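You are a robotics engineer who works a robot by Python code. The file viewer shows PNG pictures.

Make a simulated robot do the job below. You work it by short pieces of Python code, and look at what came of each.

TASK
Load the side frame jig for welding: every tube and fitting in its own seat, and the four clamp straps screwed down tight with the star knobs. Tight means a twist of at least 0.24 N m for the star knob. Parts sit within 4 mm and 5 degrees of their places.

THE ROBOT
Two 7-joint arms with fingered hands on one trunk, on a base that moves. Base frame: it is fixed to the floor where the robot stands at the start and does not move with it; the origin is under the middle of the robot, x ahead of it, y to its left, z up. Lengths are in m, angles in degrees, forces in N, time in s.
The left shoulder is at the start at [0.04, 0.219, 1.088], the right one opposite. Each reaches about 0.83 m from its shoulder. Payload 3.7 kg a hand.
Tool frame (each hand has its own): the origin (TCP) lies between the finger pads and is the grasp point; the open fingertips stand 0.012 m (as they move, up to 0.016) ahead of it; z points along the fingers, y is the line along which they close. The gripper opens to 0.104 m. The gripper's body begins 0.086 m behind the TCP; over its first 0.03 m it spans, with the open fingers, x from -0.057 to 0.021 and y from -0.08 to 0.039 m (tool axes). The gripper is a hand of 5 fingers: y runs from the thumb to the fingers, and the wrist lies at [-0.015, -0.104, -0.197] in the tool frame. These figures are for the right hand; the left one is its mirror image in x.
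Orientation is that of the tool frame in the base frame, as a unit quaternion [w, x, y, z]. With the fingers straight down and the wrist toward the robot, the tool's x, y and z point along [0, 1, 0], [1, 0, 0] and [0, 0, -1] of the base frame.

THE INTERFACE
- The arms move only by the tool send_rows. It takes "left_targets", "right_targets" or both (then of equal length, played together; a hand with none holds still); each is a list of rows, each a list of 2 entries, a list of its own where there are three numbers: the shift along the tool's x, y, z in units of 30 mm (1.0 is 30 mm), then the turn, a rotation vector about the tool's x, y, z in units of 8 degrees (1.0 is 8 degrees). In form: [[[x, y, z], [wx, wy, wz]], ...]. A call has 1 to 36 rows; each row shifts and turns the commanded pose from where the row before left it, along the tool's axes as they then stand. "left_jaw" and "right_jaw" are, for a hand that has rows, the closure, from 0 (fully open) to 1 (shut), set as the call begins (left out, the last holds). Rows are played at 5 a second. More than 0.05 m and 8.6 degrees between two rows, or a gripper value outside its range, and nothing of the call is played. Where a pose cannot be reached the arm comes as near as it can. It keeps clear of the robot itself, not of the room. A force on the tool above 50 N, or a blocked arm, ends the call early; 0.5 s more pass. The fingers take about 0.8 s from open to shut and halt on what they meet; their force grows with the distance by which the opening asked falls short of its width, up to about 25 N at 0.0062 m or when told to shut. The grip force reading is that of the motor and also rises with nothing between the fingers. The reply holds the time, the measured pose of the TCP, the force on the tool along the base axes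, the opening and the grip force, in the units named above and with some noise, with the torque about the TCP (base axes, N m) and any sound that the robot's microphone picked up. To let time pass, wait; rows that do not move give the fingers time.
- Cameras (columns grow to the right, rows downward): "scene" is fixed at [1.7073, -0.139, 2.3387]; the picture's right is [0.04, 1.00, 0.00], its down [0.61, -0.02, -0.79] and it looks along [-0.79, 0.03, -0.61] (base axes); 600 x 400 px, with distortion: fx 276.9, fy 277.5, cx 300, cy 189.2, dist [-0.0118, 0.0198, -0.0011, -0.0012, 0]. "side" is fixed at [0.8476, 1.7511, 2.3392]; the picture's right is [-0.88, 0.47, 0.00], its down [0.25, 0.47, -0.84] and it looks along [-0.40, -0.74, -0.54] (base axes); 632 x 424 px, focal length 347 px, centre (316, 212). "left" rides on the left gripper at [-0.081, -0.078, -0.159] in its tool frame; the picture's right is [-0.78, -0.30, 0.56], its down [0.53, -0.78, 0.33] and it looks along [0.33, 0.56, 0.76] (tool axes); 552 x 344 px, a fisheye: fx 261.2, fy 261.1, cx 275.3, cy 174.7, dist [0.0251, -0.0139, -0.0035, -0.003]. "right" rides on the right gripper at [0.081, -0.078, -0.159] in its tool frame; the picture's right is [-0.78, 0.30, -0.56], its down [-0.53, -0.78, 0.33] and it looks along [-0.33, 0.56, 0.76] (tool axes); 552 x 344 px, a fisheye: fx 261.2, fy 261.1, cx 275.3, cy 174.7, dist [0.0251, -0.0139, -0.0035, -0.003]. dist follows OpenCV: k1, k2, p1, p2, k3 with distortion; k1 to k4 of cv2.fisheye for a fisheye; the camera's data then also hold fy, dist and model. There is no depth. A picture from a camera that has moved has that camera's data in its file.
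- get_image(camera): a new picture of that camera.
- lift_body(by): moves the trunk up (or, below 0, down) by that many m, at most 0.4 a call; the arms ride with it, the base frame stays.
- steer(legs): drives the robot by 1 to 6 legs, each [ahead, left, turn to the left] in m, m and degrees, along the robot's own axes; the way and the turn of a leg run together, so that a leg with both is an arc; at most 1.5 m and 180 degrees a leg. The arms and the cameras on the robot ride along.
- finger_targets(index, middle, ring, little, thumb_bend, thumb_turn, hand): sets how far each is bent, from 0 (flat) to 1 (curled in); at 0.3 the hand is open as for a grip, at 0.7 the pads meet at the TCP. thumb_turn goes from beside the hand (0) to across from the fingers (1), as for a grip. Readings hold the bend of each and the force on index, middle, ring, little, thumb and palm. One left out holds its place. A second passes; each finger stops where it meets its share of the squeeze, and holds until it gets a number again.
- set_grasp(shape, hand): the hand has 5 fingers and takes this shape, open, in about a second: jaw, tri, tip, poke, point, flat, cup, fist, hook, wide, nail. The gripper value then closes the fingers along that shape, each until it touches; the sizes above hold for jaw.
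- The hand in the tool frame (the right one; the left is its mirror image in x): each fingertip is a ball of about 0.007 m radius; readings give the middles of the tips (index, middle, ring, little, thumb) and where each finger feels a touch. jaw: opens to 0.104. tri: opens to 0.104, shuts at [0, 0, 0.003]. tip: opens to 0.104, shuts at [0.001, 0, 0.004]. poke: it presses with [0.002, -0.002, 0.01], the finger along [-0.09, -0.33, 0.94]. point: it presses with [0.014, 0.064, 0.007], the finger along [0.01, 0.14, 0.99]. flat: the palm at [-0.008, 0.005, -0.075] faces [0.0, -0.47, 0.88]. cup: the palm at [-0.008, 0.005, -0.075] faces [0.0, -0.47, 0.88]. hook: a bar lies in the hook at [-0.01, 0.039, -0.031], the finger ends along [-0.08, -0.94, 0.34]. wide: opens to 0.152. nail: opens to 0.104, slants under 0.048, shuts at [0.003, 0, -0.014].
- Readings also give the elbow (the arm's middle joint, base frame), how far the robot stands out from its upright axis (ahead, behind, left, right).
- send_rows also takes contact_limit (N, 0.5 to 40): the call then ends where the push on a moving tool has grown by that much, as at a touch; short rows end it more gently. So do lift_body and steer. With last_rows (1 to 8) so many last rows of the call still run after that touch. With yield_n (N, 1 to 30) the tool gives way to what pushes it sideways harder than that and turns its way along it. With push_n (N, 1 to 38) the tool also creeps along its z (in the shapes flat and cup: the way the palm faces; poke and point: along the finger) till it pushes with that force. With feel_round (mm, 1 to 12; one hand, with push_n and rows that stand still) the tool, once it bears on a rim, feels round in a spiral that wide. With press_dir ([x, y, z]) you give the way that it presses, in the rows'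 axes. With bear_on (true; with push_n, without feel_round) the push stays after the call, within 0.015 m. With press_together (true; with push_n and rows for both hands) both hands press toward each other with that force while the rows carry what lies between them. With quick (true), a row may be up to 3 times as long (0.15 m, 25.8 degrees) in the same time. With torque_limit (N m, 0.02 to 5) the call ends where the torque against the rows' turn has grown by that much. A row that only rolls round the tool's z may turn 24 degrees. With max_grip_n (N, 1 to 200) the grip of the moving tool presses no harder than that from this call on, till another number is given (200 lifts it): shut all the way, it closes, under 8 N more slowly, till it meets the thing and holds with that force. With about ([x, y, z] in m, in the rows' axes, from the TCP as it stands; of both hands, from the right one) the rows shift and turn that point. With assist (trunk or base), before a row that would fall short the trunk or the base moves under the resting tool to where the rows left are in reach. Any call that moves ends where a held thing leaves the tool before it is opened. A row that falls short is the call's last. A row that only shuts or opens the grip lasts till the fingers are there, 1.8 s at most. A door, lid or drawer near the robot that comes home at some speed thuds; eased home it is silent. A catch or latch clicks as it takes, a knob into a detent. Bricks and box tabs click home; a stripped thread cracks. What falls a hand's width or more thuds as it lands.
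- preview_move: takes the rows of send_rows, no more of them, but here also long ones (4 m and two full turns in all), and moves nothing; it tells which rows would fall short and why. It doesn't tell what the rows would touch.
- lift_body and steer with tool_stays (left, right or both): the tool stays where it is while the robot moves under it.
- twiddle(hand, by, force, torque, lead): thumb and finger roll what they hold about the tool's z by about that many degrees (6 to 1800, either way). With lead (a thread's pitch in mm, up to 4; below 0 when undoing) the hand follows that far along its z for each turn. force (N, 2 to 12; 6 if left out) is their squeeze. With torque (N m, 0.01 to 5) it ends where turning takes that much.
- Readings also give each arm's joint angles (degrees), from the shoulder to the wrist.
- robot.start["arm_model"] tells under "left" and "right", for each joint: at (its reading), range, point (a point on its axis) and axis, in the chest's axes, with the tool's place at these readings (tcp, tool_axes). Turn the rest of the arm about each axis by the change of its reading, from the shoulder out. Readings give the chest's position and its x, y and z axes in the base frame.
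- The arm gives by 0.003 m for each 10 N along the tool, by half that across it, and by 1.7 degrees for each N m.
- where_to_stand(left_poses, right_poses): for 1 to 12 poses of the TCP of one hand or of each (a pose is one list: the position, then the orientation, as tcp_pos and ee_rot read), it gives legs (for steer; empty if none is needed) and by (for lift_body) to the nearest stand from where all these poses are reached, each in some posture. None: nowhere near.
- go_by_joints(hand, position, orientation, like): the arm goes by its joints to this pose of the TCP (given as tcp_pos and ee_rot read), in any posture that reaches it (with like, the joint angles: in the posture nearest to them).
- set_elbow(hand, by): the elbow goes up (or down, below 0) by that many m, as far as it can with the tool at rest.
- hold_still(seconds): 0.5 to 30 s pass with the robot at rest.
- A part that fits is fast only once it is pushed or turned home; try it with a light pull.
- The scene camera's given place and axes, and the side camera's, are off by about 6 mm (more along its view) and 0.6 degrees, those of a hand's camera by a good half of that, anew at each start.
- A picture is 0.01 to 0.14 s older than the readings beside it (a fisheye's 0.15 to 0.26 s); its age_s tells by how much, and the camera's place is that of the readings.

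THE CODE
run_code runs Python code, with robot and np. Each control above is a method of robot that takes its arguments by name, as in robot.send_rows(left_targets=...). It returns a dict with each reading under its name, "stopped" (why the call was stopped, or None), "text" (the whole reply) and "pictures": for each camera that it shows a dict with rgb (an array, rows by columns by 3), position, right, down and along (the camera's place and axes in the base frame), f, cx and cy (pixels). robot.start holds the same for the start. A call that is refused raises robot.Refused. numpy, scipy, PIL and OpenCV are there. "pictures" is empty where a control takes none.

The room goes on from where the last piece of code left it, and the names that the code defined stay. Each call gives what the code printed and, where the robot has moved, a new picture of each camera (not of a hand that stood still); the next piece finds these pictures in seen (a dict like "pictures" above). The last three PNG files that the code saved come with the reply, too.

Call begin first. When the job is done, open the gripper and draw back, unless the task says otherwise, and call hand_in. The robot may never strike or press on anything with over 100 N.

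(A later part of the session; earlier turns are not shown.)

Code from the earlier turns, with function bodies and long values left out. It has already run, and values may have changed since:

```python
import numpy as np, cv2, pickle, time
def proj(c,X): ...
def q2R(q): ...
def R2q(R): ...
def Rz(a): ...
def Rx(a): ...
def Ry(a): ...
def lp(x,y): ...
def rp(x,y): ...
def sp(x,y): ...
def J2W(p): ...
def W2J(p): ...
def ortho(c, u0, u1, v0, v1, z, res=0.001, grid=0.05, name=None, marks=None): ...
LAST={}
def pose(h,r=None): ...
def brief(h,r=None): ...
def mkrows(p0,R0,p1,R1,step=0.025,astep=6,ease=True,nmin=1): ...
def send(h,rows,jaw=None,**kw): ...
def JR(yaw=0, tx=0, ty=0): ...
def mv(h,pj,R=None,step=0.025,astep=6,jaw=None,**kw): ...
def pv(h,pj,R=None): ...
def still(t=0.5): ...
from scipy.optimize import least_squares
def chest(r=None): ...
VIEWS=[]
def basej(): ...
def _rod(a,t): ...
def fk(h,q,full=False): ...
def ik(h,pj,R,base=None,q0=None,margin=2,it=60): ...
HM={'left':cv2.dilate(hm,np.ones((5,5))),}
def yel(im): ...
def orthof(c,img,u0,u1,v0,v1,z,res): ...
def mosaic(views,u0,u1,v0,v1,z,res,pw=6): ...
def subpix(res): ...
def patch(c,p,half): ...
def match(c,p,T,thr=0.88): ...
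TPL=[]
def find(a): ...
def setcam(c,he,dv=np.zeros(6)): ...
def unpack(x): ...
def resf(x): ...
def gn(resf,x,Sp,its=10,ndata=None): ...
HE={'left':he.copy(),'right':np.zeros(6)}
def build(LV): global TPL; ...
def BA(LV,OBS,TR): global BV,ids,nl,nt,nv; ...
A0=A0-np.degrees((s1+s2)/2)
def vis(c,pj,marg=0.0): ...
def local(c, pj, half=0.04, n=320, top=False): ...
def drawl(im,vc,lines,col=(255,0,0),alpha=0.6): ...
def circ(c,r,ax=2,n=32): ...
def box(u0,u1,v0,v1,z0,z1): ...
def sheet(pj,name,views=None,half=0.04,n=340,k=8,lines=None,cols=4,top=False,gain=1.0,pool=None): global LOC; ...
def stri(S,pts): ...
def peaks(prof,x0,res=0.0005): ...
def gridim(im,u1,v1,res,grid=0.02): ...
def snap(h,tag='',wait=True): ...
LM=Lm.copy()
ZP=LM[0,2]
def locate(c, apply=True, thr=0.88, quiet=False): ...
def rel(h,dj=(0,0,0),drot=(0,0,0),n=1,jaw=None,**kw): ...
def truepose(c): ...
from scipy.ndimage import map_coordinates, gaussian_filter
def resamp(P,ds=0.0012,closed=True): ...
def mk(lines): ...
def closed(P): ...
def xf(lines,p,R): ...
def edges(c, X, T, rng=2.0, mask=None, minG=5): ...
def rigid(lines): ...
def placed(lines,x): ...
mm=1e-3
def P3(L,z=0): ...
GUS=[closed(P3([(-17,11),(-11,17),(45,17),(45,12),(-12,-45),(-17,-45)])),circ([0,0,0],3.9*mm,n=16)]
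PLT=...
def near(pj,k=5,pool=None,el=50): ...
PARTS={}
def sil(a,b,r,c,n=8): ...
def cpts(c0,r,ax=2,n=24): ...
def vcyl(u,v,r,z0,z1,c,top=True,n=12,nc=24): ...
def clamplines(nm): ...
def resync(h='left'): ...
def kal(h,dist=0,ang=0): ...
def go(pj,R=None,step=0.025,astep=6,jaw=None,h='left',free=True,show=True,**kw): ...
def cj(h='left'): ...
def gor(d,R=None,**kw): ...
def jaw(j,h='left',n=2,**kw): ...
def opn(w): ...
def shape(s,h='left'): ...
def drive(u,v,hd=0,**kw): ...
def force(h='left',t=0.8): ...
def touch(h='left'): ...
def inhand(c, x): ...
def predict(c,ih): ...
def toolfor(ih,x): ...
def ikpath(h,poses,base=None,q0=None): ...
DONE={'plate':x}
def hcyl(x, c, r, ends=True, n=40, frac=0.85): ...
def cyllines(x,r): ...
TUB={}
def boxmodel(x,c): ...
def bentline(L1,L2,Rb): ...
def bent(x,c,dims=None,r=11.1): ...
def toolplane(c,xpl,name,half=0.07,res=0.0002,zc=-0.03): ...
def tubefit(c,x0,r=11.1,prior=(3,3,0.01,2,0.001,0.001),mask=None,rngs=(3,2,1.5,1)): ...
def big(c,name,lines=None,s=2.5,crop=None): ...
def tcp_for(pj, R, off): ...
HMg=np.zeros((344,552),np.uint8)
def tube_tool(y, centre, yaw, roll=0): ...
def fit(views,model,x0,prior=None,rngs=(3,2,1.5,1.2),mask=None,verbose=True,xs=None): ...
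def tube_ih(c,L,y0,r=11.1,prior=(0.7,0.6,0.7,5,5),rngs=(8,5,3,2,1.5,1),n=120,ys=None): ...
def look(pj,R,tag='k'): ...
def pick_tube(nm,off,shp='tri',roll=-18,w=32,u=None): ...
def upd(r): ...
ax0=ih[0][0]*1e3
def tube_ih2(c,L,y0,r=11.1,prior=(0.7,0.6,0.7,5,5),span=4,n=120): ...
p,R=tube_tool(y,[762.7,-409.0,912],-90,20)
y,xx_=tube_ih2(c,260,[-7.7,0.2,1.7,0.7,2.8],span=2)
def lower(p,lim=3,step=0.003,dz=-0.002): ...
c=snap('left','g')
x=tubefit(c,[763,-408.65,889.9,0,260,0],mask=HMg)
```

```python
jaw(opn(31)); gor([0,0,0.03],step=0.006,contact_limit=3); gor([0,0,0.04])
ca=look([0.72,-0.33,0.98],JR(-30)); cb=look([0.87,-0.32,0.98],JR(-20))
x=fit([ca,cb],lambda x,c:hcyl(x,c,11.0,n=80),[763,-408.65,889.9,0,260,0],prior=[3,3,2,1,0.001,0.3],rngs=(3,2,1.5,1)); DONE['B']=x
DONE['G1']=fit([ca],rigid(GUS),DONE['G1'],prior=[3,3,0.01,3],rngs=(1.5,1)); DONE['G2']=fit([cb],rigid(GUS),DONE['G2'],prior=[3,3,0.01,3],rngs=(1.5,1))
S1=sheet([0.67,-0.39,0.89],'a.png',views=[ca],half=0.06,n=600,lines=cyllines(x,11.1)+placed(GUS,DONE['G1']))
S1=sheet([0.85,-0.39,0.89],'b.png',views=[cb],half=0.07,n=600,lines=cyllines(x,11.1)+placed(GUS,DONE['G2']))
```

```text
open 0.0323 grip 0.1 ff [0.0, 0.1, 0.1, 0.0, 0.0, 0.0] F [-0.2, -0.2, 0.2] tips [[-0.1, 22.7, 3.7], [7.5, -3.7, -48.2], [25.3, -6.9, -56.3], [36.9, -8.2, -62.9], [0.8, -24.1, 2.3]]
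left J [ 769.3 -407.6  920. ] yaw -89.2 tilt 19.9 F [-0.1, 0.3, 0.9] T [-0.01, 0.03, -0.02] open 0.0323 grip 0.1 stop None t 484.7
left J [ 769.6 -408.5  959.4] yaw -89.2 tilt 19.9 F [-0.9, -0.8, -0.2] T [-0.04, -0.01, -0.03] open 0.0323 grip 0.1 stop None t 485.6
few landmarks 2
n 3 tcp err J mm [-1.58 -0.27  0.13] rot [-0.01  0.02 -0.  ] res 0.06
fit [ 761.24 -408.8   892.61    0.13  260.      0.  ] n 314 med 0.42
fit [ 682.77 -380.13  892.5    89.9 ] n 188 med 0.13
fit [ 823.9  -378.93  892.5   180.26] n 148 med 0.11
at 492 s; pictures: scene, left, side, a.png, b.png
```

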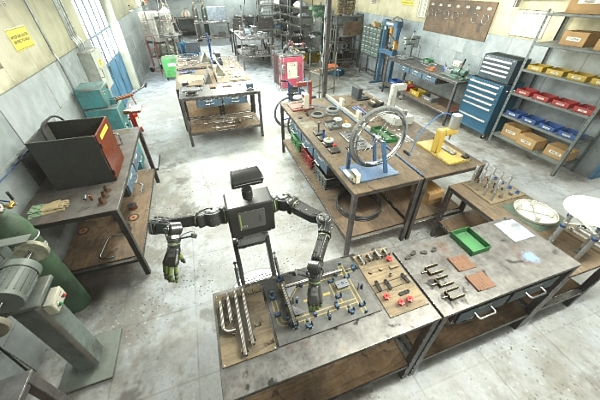

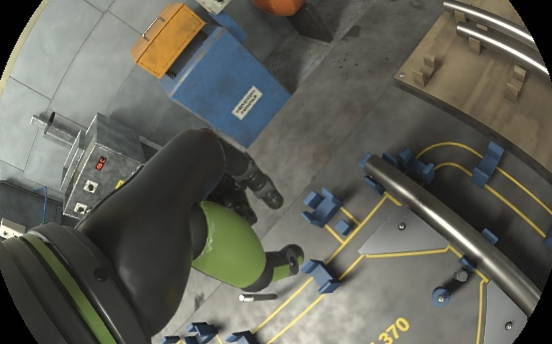

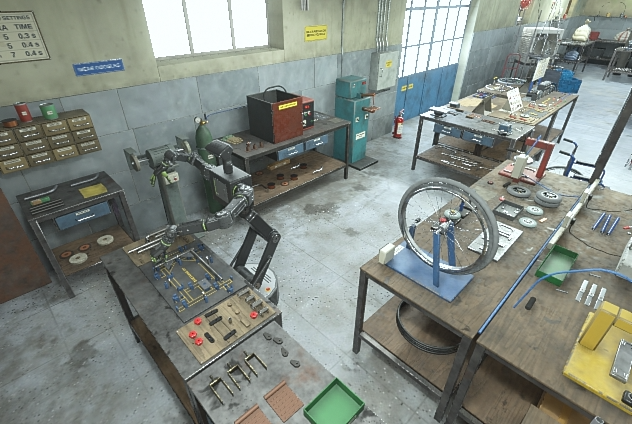

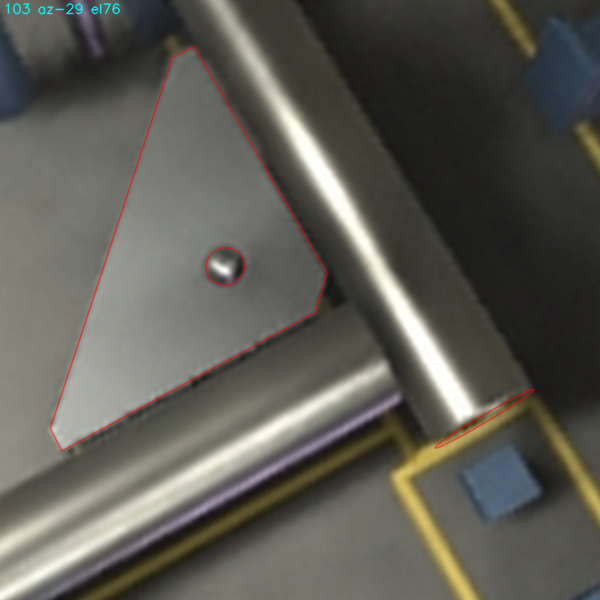

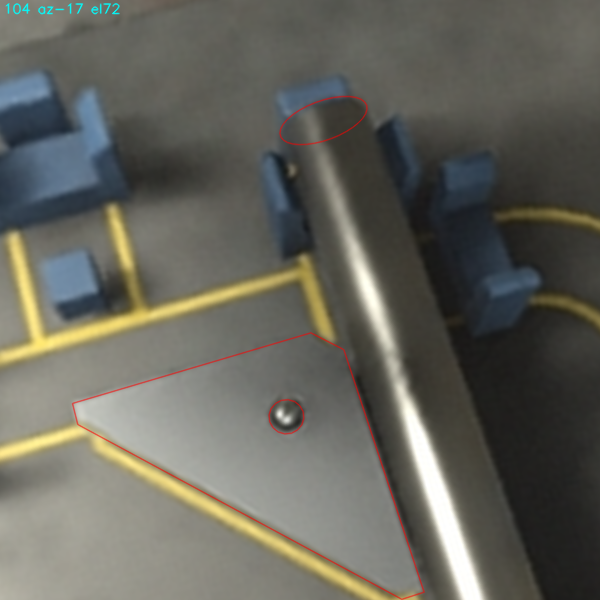

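```python
segs=[((603.4,v),(933.4,v)) for v in(-1.6,-26.0)]+[((866,v),(915,v)) for v in(-75.3,-102.3,-325.1,-352.2)]+[((666,v),(841,v)) for v in(-106.85,-130.5)]+[((633,v),(893,v)) for v in(-396.5,-420.85)]+[((664,v),(815,v)) for v in(-468.65,-492.7)]+[((572,v),(632,v)) for v in(-391.7,-425.8)]
segs+=[((u,-26),(u,-396)) for u in(865.5,841.5,665.4,641.4)]+[((u,-421),(u,-445)) for u in(865.4,841.4)]+[((u,-1.6),(u,68)) for u in(665.6,641.5)]+[((u,-26),(u,-107)) for u in(768.6,718.5)]+[((933.4,-1.6),(933.4,-26)),((603.4,-1.6),(603.4,-26))]
YP=[];YT=[]
for a,b in segs:
    a=np.array(a);b=np.array(b);L=np.linalg.norm(b-a); t=(b-a)/L
    for s in np.arange(4,L-3.9,3): YP.append([*(a+t*s)*mm,ZP]); YT.append([*t,0])
for rr in (24,48):
    for a in np.radians(np.arange(5,90,6)): YP.append([(817.5+rr*np.cos(a))*mm,(-444.7-rr*np.sin(a))*mm,ZP]); YT.append([-np.sin(a),-np.cos(a),0])
YP=np.array(YP);YT=np.array(YT);YN=np.c_[-YT[:,1],YT[:,0],0*YT[:,0]]
def ridges(c,rng):
    if 'yel' not in c: c['yel']=np.clip(yel(c['rgb'])-15,0,255).astype(np.float32)
    s=np.arange(-(rng+3.5),rng+3.51,0.25); X=YP[:,None]+YN[:,None]*s[None,:,None]*mm; uv=proj(c,J2W(X))
    I=map_coordinates(c['yel'],[uv[...,1],uv[...,0]],order=1); m=map_coordinates(HM[c['cam']],[uv[...,1],uv[...,0]],order=0,cval=255).max(1)==0
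    pk=I.max(1); w=np.clip(I-0.4*pk[:,None],0,None); off=(w*s).sum(1)/np.maximum(w.sum(1),1e-6); wd=(I>0.5*pk[:,None]).sum(1)*0.25
    sd=np.sqrt((w*(s-off[:,None])**2).sum(1)/np.maximum(w.sum(1),1e-6))
    ok=m&(pk>40)&(wd>=2.2)&(wd<=4.6)&(sd<1.3)&(np.abs(off)<rng)
    e=proj(c,J2W(YP+YN*off[:,None]*mm)); t=proj(c,J2W(YP+YT*1e-4))-proj(c,J2W(YP)); t/=np.linalg.norm(t,axis=1)[:,None]+1e-12
    return ok,e,np.c_[-t[:,1],t[:,0]]
def locate(c,apply=True,thr=0.88,quiet=False,pri=(0.8,1.0),rngs=(3,1.2)):
    x=np.zeros(6); cc=c if apply else dict(c); he=HE[c['cam']]; setcam(cc,he)
    for rng in rngs:
        ok,e,n=ridges(cc,rng); ob=[(i,match(cc,LM[i],TPL[i],thr)) for i in range(30,35)]; ob=[o for o in ob if o[1] is not None]
        X=J2W(YP[ok]); Xt=J2W(LM[[o[0] for o in ob]]); ut=np.array([o[1] for o in ob]).reshape(-1,2)
        def f(x):
            setcam(cc,he,x*1e-3); r=((proj(cc,X)-e[ok])*n[ok]).sum(1)/0.12; r=np.sign(r)*np.sqrt(np.log1p(r*r))*0.35
            r2=((proj(cc,Xt)-ut).ravel()/0.15) if len(ob) else np.zeros(0); r2=np.sign(r2)*np.sqrt(np.log1p(r2*r2))
            return np.concatenate([r,r2,x/np.array([pri[0]]*3+[pri[1]]*3)])
        def f0(x):
            setcam(cc,he,x*1e-3); return np.concatenate([((proj(cc,X)-e[ok])*n[ok]).sum(1)/0.5,(proj(cc,Xt)-ut).ravel()/0.3 if len(ob) else np.zeros(0),x/np.array([pri[0]]*3+[pri[1]]*3)])
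        if rng==rngs[0]: x=least_squares(f0,x,loss='soft_l1').x
        s=least_squares(f,x); x=s.x; setcam(cc,he,x*1e-3)
    cc['dv']=x*1e-3; d=x[:3]*1e-3+np.cross(x[3:]*1e-3,c['tcp']-c['p0'])
    res=np.abs(((proj(cc,X)-e[ok])*n[ok]).sum(1))
    if not quiet: print('loc n',ok.sum(),len(ob),'tcp err',np.round(W2J(d)*1e3,2),'rot',np.round(np.degrees(x[3:]*1e-3),2),'res',np.round(np.median(res),2) if len(res) else None)
    return W2J(d)
for i in (67,75,94,95): locate(VIEWS[i],apply=False)
locate(ca); locate(cb)
x=fit([ca,cb],lambda x,c:hcyl(x,c,11.0,n=80),[763,-408.65,889.9,0,260,0],prior=[3,3,2,1,0.001,0.3],rngs=(2,1.5,1)); DONE['B']=x
DONE['G1']=fit([ca],rigid(GUS),DONE['G1'],prior=[3,3,0.01,3],rngs=(1.5,1)); DONE['G2']=fit([cb],rigid(GUS),DONE['G2'],prior=[3,3,0.01,3],rngs=(1.5,1))
```

```text
loc n 353 2 tcp err [-0.39 -0.11  0.41] rot [0.01 0.04 0.07] res 0.06
loc n 223 0 tcp err [ 0.43  0.36 -0.46] rot [ 0.04 -0.04  0.09] res 0.06
loc n 169 2 tcp err [ 0.39 -0.47 -0.06] rot [ 0.01 -0.02  0.02] res 0.05
loc n 225 5 tcp err [ 0.5   0.54 -0.55] rot [ 0.03  0.   -0.  ] res 0.04
loc n 82 1 tcp err [ 0.54  0.76 -0.63] rot [0.05 0.03 0.08] res 0.07
loc n 159 0 tcp err [-1.57 -0.19  0.25] rot [-0.04  0.03  0.03] res 0.05
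fit [ 761.77 -408.51  891.88    0.01  260.      0.04] n 323 med 0.21
fit [ 683.2  -379.33  892.5    89.98] n 187 med 0.13
fit [ 823.68 -378.84  892.5   180.12] n 175 med 0.31
at 492 s; pictures: none, as the robot has not moved
```

```python
go([0.76,-0.30,1.0],JR(-60))
drive(0.225,-0.08)
shape('tri')
pp=np.array([*DONE['plate'][:2],893.0])*mm
go(pp+[0,0,0.08],JR(-89.8),jaw=opn(92)); go(pp+[0,0,0.025]); go(pp,step=0.006,contact_limit=4); print(force())
c0=snap('left','g'); locate(c0); print(W2J(truepose(c0)[0])*1e3)
jaw(opn(83)); jaw(1.0,max_grip_n=12); print(touch())
gor([0,0,0.016],step=0.003,contact_limit=6); print(force(),touch())
```

```text
left J [ 758.8 -298.4 1000.4] yaw -60.1 tilt 0.2 F [0.1, 0.0, 0.3] T [0.01, 0.0, 0.0] open 0.0323 grip 0.0 stop None t 493.9
base [ 0.2219 -0.0767 -0.0297] None
left J [743.4 -68.2 974.4] yaw -89.6 tilt 0.2 F [0.5, 0.7, -0.2] T [0.0, 0.04, -0.01] open 0.0919 grip 0.0 stop None t 500.3
left J [743.5 -63.6 916.7] yaw -89.6 tilt 0.3 F [0.1, 0.0, -0.1] T [-0.01, 0.04, 0.04] open 0.0919 grip 0.0 stop None t 501.8
left J [743.1 -68.1 893.2] yaw -89.6 tilt 0.2 F [-0.4, 0.0, -0.3] T [-0.01, 0.01, 0.02] open 0.0919 grip 0.0 stop None t 503.5
(array([0.27, 0.03, 0.03]), array([-0.02, -0.03,  0.  ]))
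loc n 240 1 tcp err [-0.48 -0.77  0.8 ] rot [-0.   -0.01 -0.03] res 0.1
[742.604  -68.7486 894.0951]
open 0.0812 grip 3.2 ff [0.5, 0.5, 0.0, 0.0, 3.0, 0.0] F [0.1, 1.5, -0.2] tips [[-10.3, 46.1, 3.8], [9.3, 46.6, 4.1], [25.3, -6.0, -64.5], [35.7, -6.1, -69.3], [-0.3, -45.6, 3.5]]
open 0.0796 grip 11.5 ff [4.6, 3.8, 0.0, 0.1, 9.9, 0.0] F [-0.5, 1.3, 0.7] tips [[-8.6, 45.3, 5.1], [9.1, 44.4, 3.1], [25.0, -5.3, -64.7], [37.8, -6.0, -70.5], [0.3, -44.7, 4.8]]
[[-0.0096, 0.0396, 0.0038], [0.0081, 0.0406, 0.0033], None, None, [-0.0001, -0.0404, 0.0046]]
left J [742.2 -66.4 908.3] yaw -89.6 tilt 0.3 F [0.3, 0.8, -1.3] T [-0.02, 0.0, 0.02] open 0.0788 grip 12.1 stop None t 509.0
(array([-0.03, -0.  , -1.31]), array([-0.02,  0.01,  0.01])) [[-0.0093, 0.0398, 0.0046], [0.0079, 0.0398, 0.0039], None, None, [0.0001, -0.0401, 0.0033]]
at 510 s; pictures: scene, right, left, side
```

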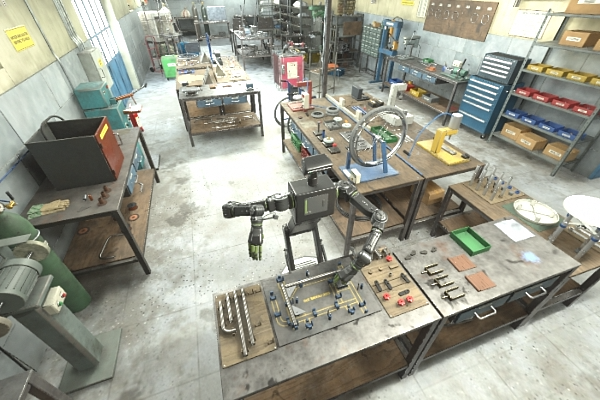

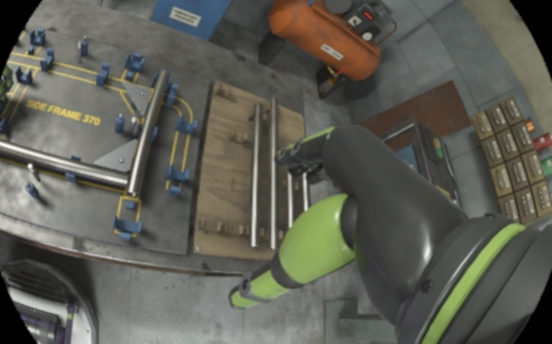

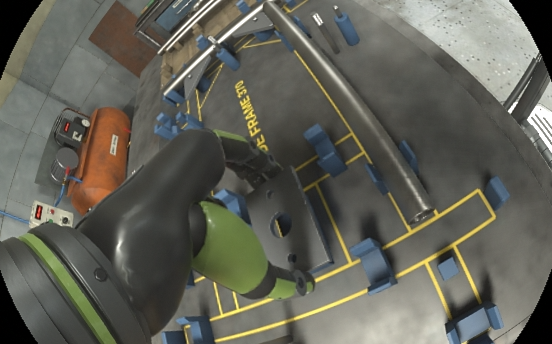

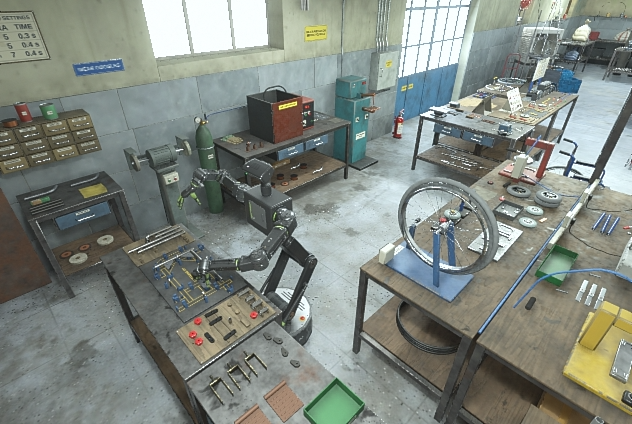

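```python
gor([0,0,0.06]); go([0.7255,0.311,0.965],JR(-90)); go([0.7255,0.311,0.895])
lower([0.7255,0.311,0.8805],lim=3)
jaw(opn(92)); gor([0,0,0.03],step=0.01); gor([0,0,0.05])
c=snap('left','g'); PARTS['plate']=fit([c],rigid(PLT),[725.5,311,879.3,0],prior=[3,3,0.01,3])
S1=sheet([0.725,0.311,0.88],'b.png',views=[c],half=0.07,n=500,lines=placed(PLT,PARTS['plate']))
go([0.74,0.0,1.0],JR(-70))
drive(0.22,-0.62)
x0=pick_tube('t3',0,'tri')
```

```text
left J [744.6 -67.2 969. ] yaw -89.6 tilt 0.2 F [-0.4, 0.4, -1.8] T [0.0, -0.02, 0.01] open 0.0788 grip 11.5 stop None t 511.3
left J [726.1 311.9 963.8] yaw -90.0 tilt 0.2 F [-0.2, 0.9, -1.6] T [0.02, -0.01, -0.01] open 0.0788 grip 12.2 stop None t 515.9
left J [724.3 310.8 894.4] yaw -90.0 tilt 0.2 F [0.6, -0.2, -2.2] T [-0.01, 0.0, -0.02] open 0.0788 grip 12.2 stop None t 517.4
STOPPED: stopped in row 8 (left hand): the force on the tool changed by as much as was asked; the commanded pose now lies on the row's line, as far along as the tool got
left J [727.3 309.7 880.1] yaw -90.0 tilt 0.1 F [0.1, -0.1, -0.8] T [0.0, 0.0, 0.0] open 0.0788 grip 12.2 stop stopped in row 8 (left hand): the force on the tool changed by as much as was asked; the commanded pose now lies on the row's line, as far along as the tool got t 519.6
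(array([-0.05,  0.02, -0.21]), array([-0.01, -0.03, -0.01])) [[-0.0092, 0.0399, 0.0039], [0.0084, 0.0404, 0.0035], None, None, [0.0005, -0.0386, 0.0043]]
open 0.0939 grip 0.1 ff [0.0, 0.0, 0.0, 0.1, 0.0, 0.1] F [-0.5, -0.9, 1.0] tips [[-9.0, 53.1, 4.0], [8.4, 53.3, 3.5], [24.8, -7.2, -55.9], [35.9, -8.3, -63.3], [-0.1, -54.2, 2.1]]
left J [725.1 310.  908.4] yaw -90.0 tilt 0.2 F [0.0, 0.0, -0.6] T [0.01, -0.01, -0.01] open 0.0937 grip 0.1 stop None t 523.4
left J [726. 310. 958.] yaw -90.0 tilt 0.1 F [0.1, 0.3, -0.3] T [0.0, 0.02, 0.0] open 0.0937 grip 0.0 stop None t 524.2
fit [726.45 309.21 879.3   -0.52] n 299 med 0.23
left J [ 740.     0.9 1002.4] yaw -70.0 tilt 0.2 F [0.4, 0.0, -0.2] T [-0.03, 0.01, -0.01] open 0.0932 grip 0.1 stop None t 528.7
base [ 0.2222 -0.6256 -0.0297] None
left J [ 742.7 -639.8  971.3] yaw -89.8 tilt 18.0 F [-0.4, 0.2, 0.2] T [0.02, -0.03, 0.01] open 0.0318 grip 0.0 stop None t 534.8
left J [ 741.9 -641.6  907.4] yaw -89.9 tilt 18.2 F [0.0, 0.4, 0.0] T [-0.01, 0.01, -0.01] open 0.0315 grip 0.0 stop None t 536.3
left J [ 741.1 -638.5  881.4] yaw -89.9 tilt 18.2 F [-0.8, -0.4, -0.7] T [0.0, 0.02, -0.01] open 0.0315 grip 0.0 stop None t 538.2
(array([0.06, 0.  , 0.  ]), array([ 0.02, -0.01,  0.  ])) None [65.3, 24.5, -79.8, 68.6, 120.4, -50.0, -69.6]
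fit [ 743.49 -640.65  879.74   -0.03  330.05    0.  ] n 88 med 0.23
[ 741.209  -639.4275  881.7   ]
at 540 s; pictures: scene, right, left, side, b.png, a.png
```

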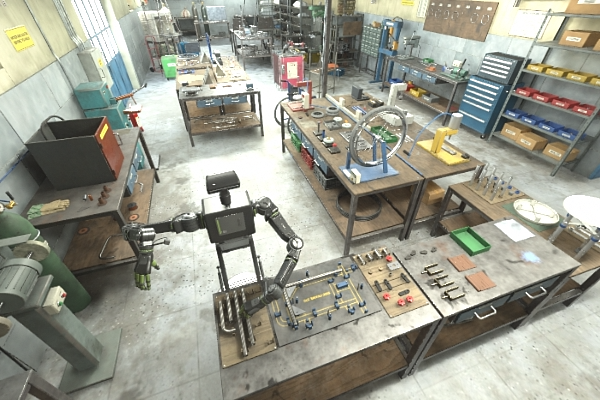

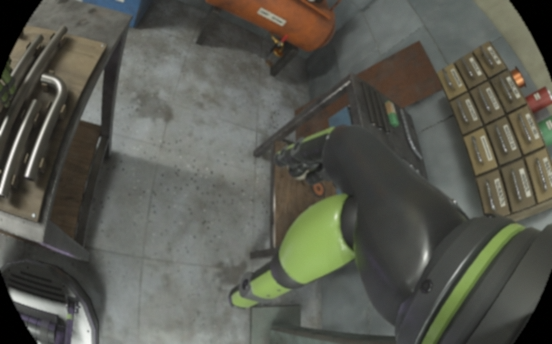

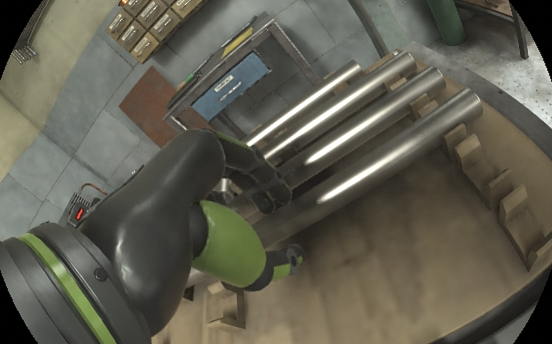

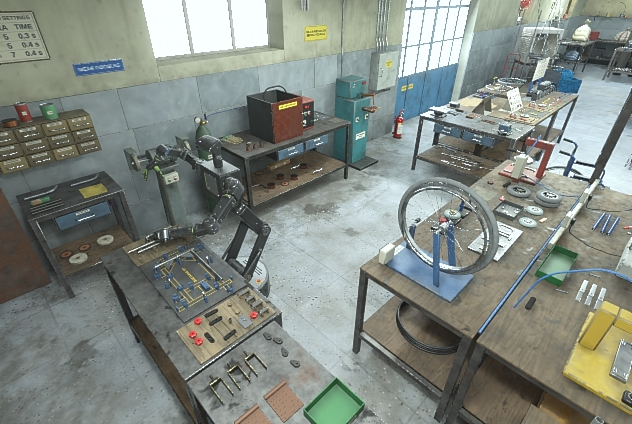

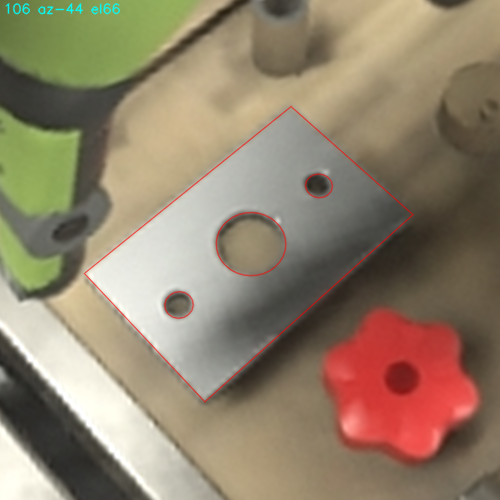

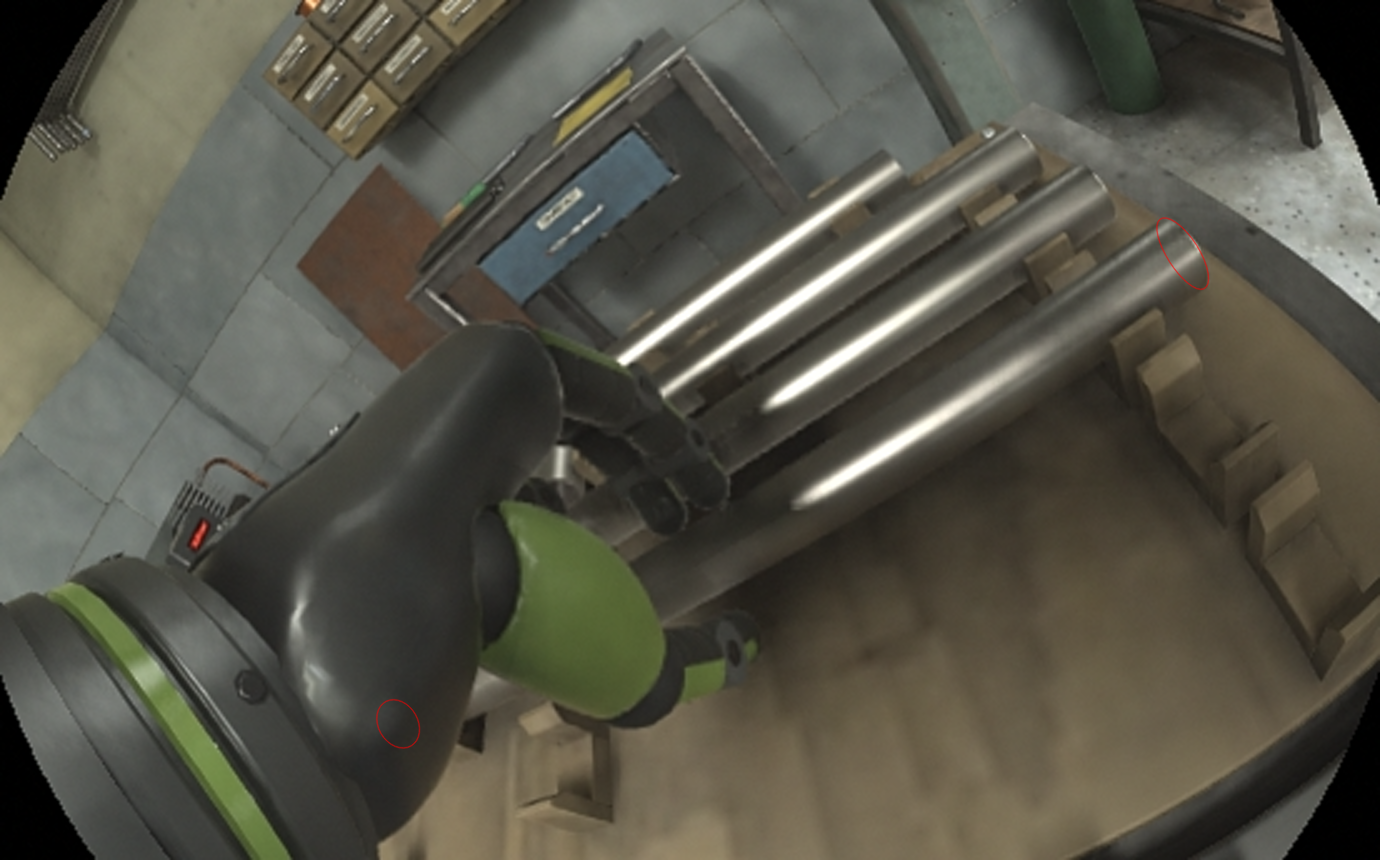

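```python
def grip_tube(nm,L):
    jaw(opn(27)); r=jaw(1.0,max_grip_n=200); print(touch(),force())
    c1=snap('left','g'); x1=tubefit(c1,TUB[nm][:6],mask=HMg,rngs=(2,1.5,1)); ih=inhand(c1,x1[:4]); ih2=inhand(c1,TUB[nm][:4]); print(ih[0]*1e3,ih2[0]*1e3)
    gor([0,0,0.02],step=0.004); print(force(),touch())
    gor([0,0,0.07],step=0.015)
    return (ih[0][0]+ih2[0][0])/2*1e3
def meas_tube(L,y0,span=3,r=11.1):
    c=snap('left','g'); locate(c); t=touch(); print(t)
    y,xx_=tube_ih2(c,L,y0,r=r,span=span); print(np.round(xx_,1))
    big(c,'a.png',cyllines(xx_,r)+[[q] for q in hcyl(xx_,c,r)[0]]); return y
ax0=grip_tube('t3',330)
go([0.76,-0.52,0.985],JR(-90),step=0.015,astep=3)
drive(0.225,-0.12)
y=np.array([ax0,0,2,0,0.5]); p,R=tube_tool(y,[768.5,-13.75,930],-90)
go([p[0],p[1],0.975],R); go(p,R,step=0.01,contact_limit=4); print(LAST['left_joint angles'])
y=meas_tube(330,y)
```

```text
open 0.0282 grip 0.0 ff [0.0, 0.1, 0.1, 0.0, 0.1, 0.0] F [-0.9, 0.7, -0.2] tips [[-9.5, 19.5, 4.2], [8.7, 21.0, 4.1], [25.6, -7.1, -55.3], [36.8, -8.0, -60.3], [0.5, -21.2, 3.2]]
open 0.0184 grip 25.2 ff [11.2, 12.1, 0.0, 0.1, 22.5, 0.1] F [-0.8, -0.8, 0.2] tips [[-8.3, 16.0, 2.7], [10.0, 15.7, 4.0], [25.1, -7.7, -63.5], [36.3, -6.3, -66.7], [0.8, -14.7, 1.6]]
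[[-0.0088, 0.0118, 0.002], [0.0097, 0.0118, 0.003], None, None, [0.0013, -0.0099, 0.0022]] (array([-0.79, -0.65, -0.16]), array([-0.03, -0.03,  0.  ]))
fit [ 744.   -640.23  879.74   -0.03  330.05    0.  ] n 84 med 0.23
[ 2.568  -0.025   1.7387] [1.7203 0.4258 1.8888]
left J [ 743.2 -638.7  900.2] yaw -89.9 tilt 18.2 F [-0.8, 0.6, -2.7] T [-0.01, 0.01, -0.01] open 0.0176 grip 25.2 stop None t 545.0
(array([-0.06, -0.1 , -2.66]), array([ 0.01, -0.02,  0.  ])) [[-0.0076, 0.0127, 0.0033], [0.0096, 0.0117, 0.0028], None, None, [-0.0003, -0.0112, 0.0019]]
left J [ 743.6 -637.5  971.5] yaw -89.9 tilt 18.1 F [-0.7, -0.2, -2.7] T [0.01, -0.02, 0.01] open 0.0177 grip 24.8 stop None t 547.6
left J [ 759.8 -519.3  984.2] yaw -89.9 tilt 0.2 F [0.6, -0.5, -2.6] T [0.02, 0.02, 0.02] open 0.0176 grip 25.1 stop None t 550.2
base [ 0.2254 -0.1244 -0.2297] None
left J [765.7 -15.4 975.2] yaw -90.0 tilt 0.3 F [-0.4, -0.1, -3.2] T [-0.02, 0.0, 0.01] open 0.0174 grip 25.0 stop None t 554.7
left J [767.6 -13.8 933.3] yaw -89.9 tilt 0.6 F [-0.3, -0.8, -2.4] T [-0.01, 0.01, 0.01] open 0.0174 grip 24.8 stop None t 557.1
[79.1, 34.0, -85.2, 71.3, 113.8, -65.3, -60.7]
loc n 232 4 tcp err [-1.03 -1.45  0.97] rot [-0.07  0.02 -0.01] res 0.06
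[[-0.0072, 0.0115, 0.0039], [0.0104, 0.0119, 0.0035], None, None, [0.0002, -0.0104, 0.0018]]
fit [2.12 0.33 1.94 1.61 0.94] n 89 med 0.46
[768.6 -15.7 932.5  -1.6 330.    0.3]
at 558 s; pictures: scene, right, left, side, a.png
```

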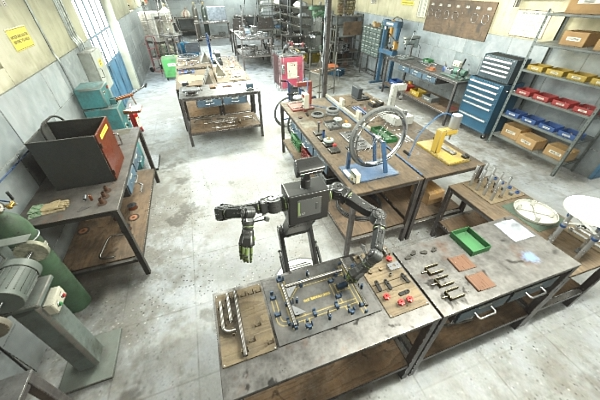

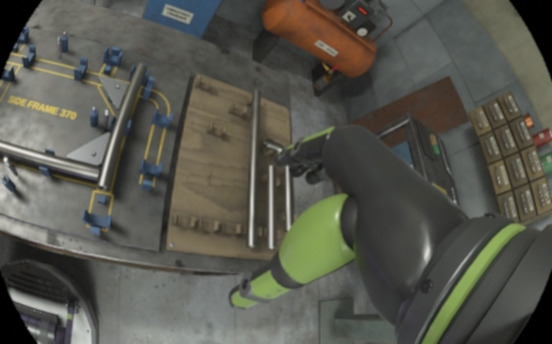

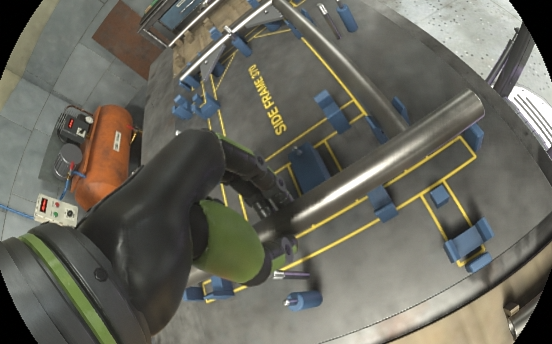

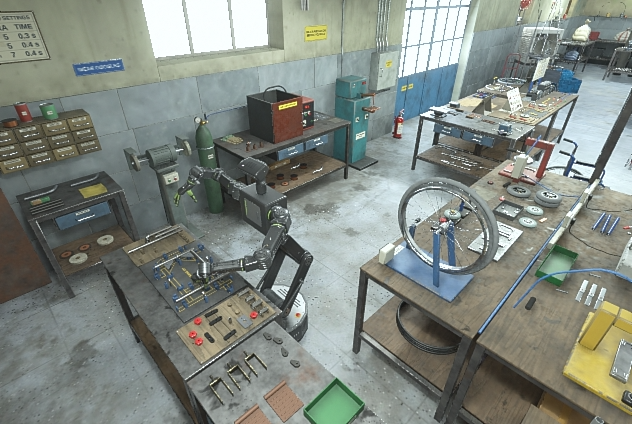

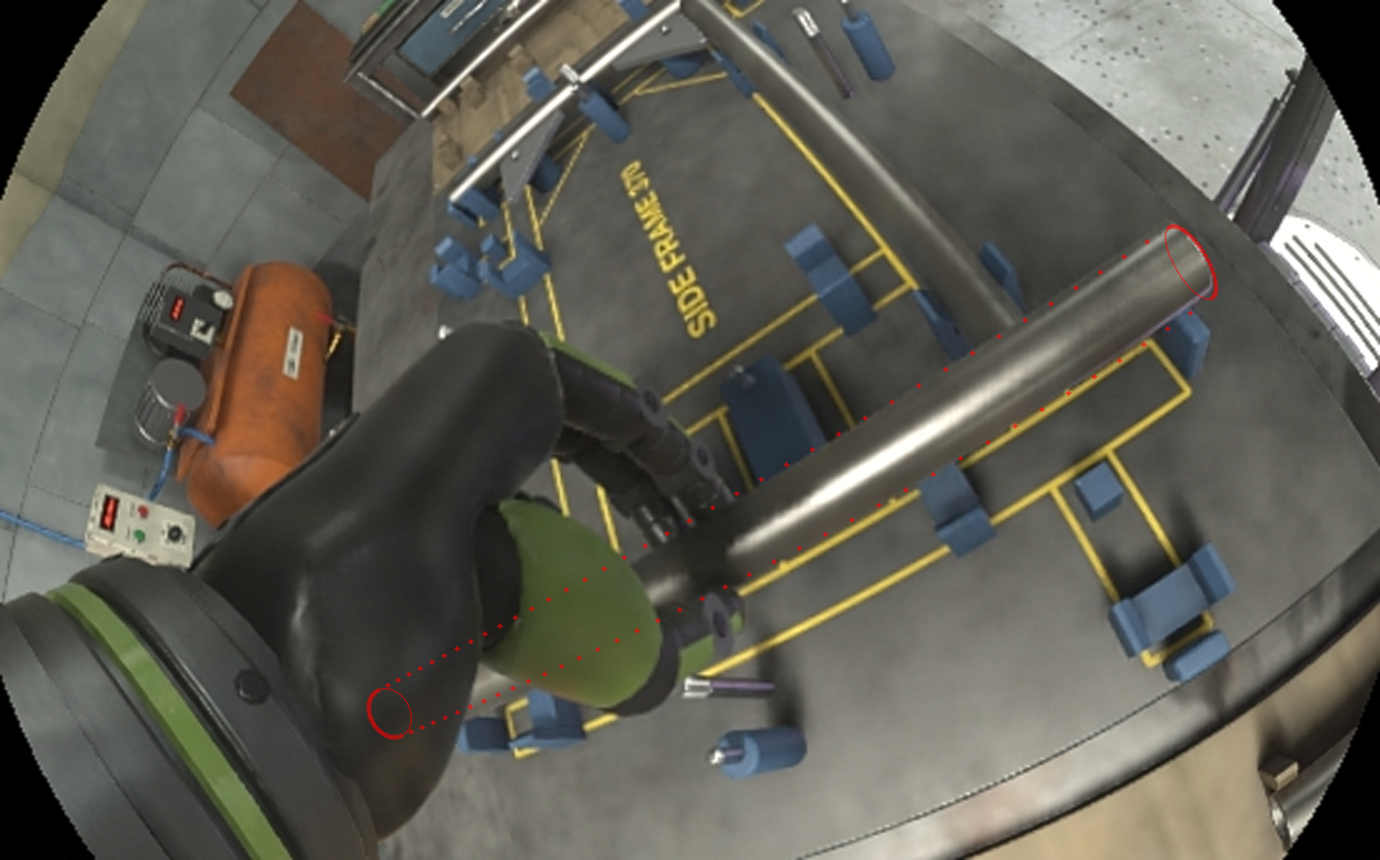

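```python
def noyellow(c):
    if 'rgb0' in c: return
    im=c['rgb']; c['rgb0']=im
    if 'yel' not in c: c['yel']=np.clip(yel(im)-15,0,255).astype(np.float32)
    g=im.astype(np.float32); yv=np.clip(yel(im)-12,0,None)
    out=g-yv[...,None]*np.array([1.25,1.1,0.2])*((g[...,0]-g[...,1])<45)[...,None]
    c['rgb']=np.clip(out,0,255).astype(np.uint8); c.pop('sm',None)
def meas_tube(L,y0,span=3,r=11.1,c=None):
    if c is None: c=snap('left','g'); locate(c); print(touch())
    noyellow(c); y,xx_=tube_ih2(c,L,y0,r=r,span=span); print(np.round(xx_,1))
    big(c,'a.png',cyllines(xx_,r)+[[q] for q in hcyl(xx_,c,r)[0]]); return y
y=meas_tube(330,[ax0+0.5,0.7,2,1,0.5],c=VIEWS[-1])
p,R=tube_tool(y,[768.5,-13.6,889.9],-90); print(p)
go(p+[0,0,0.021],R,step=0.006,astep=1,contact_limit=3)
y=meas_tube(330,[ax0+0.5,0.7,2,1,0.5])
```

```text
fit [ 3.11 -0.55  2.78  1.03 -0.25] n 122 med 0.2
[769.6 -14.8 931.6  -1.  330.   -0.9]
[ 0.7654 -0.0142  0.8927]
left J [763.9 -13.2 913.5] yaw -89.0 tilt 0.3 F [0.4, 0.5, -3.0] T [-0.02, 0.01, 0.04] open 0.0174 grip 24.4 stop None t 559.1
loc n 189 3 tcp err [-0.44  0.3   0.  ] rot [-0.    0.03 -0.01] res 0.05
[[-0.0088, 0.0121, 0.0041], [0.0095, 0.0123, 0.0038], None, None, [0.0012, -0.0099, 0.0017]]
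fit [ 3.54  1.35  1.45  0.65 -0.31] n 127 med 0.36
[767.3 -14.3 912.4   0.3 330.   -0.1]
at 560 s; pictures: scene, left, side, a.png
```

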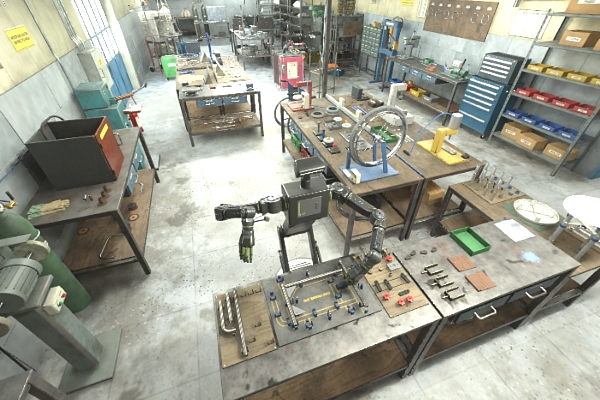

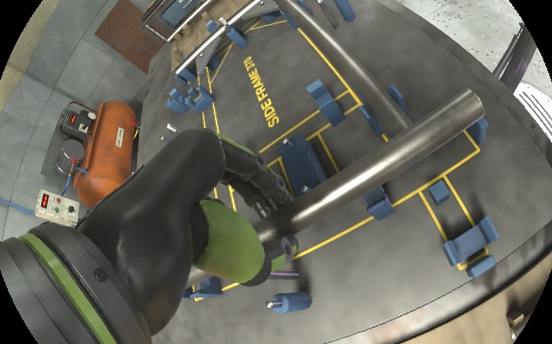

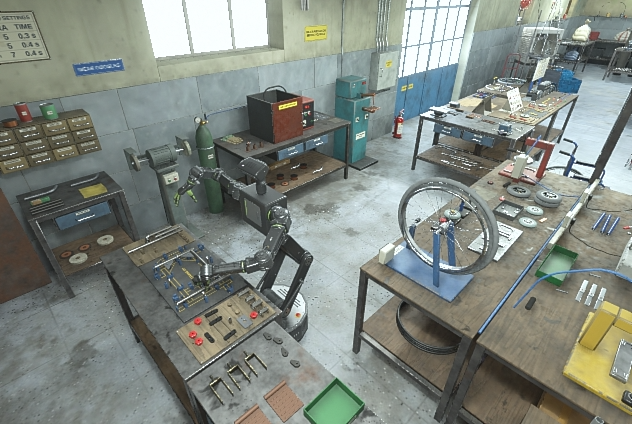

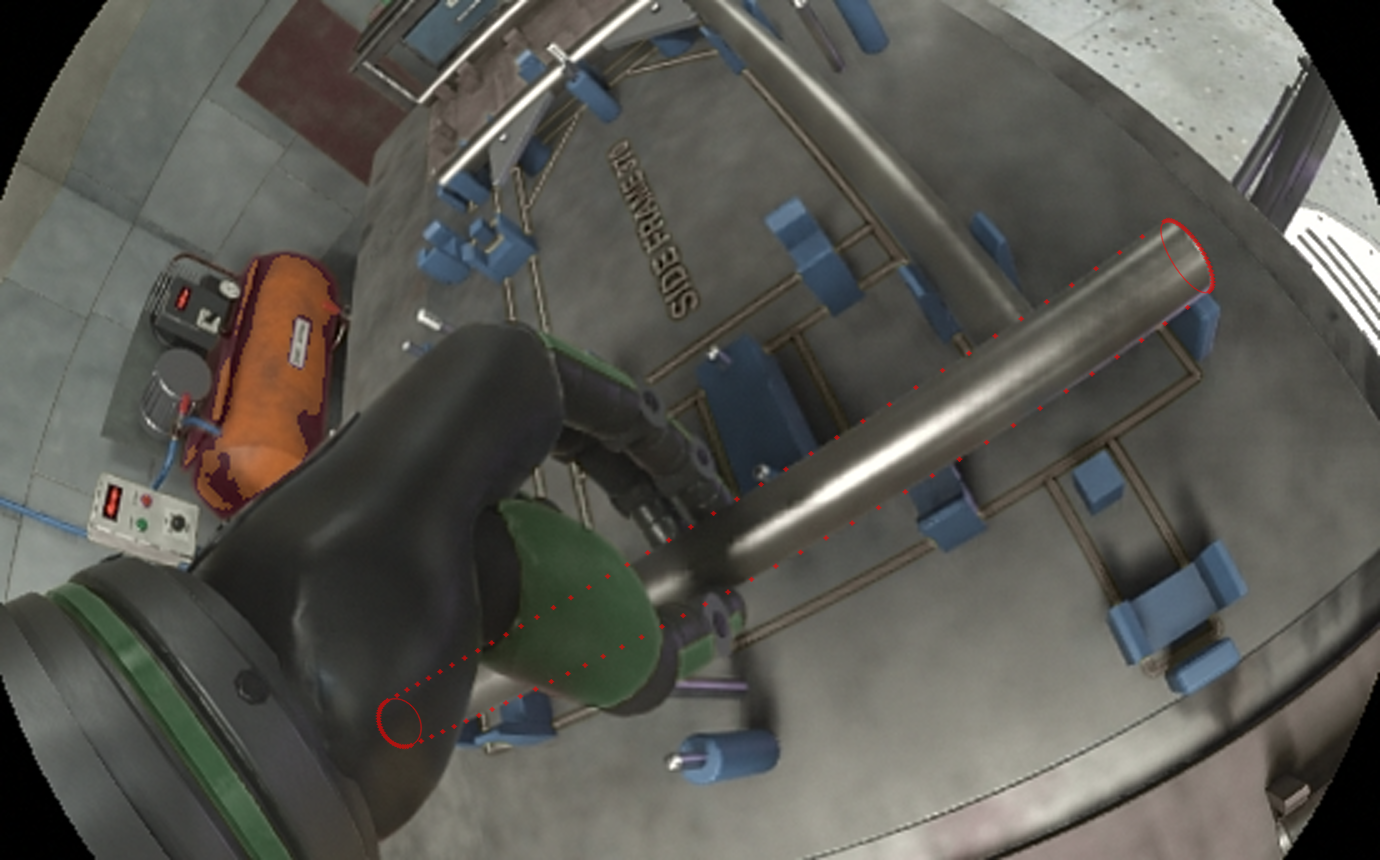

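```python
p,R=tube_tool([3.0,0.9,2.3,0.8,-0.2],[768.6,-13.6,889.9],-90); print(p)
lower(p,lim=4)
c=snap('left','g'); locate(c); print(W2J(truepose(c)[0])*1e3); noyellow(c)
x=tubefit(c,[768.5,-13.75,889.9,0,330,0],mask=HMg,rngs=(2,1.5,1))
big(c,'a.png',cyllines(x,11.1)+[[q] for q in hcyl(x,c,11.1)[0]])
```

```text
[ 0.7656 -0.0127  0.8922]
STOPPED: stopped in row 10 (left hand): the force on the tool changed by as much as was asked; the commanded pose now lies on the row's line, as far along as the tool got
left J [765.4 -13.3 896.5] yaw -89.0 tilt 0.3 F [0.3, 0.5, -2.4] T [-0.01, -0.01, -0.02] open 0.0177 grip 25.1 stop stopped in row 10 (left hand): the force on the tool changed by as much as was asked; the commanded pose now lies on the row's line, as far along as the tool got t 562.1
(array([ 0.25,  0.99, -1.32]), array([ 0.02,  0.  , -0.01])) [[-0.0085, 0.012, 0.0037], [0.0086, 0.0117, 0.004], None, None, [-0.0003, -0.0111, 0.0022]]
loc n 194 2 tcp err [-0.62  0.41 -0.75] rot [ 0.01  0.05 -0.06] res 0.06
[764.6966 -13.0627 895.9475]
fit [767.57 -14.14 889.9   -0.34 330.    -0.  ] n 48 med 0.38
at 563 s; pictures: scene, left, side, a.png
```

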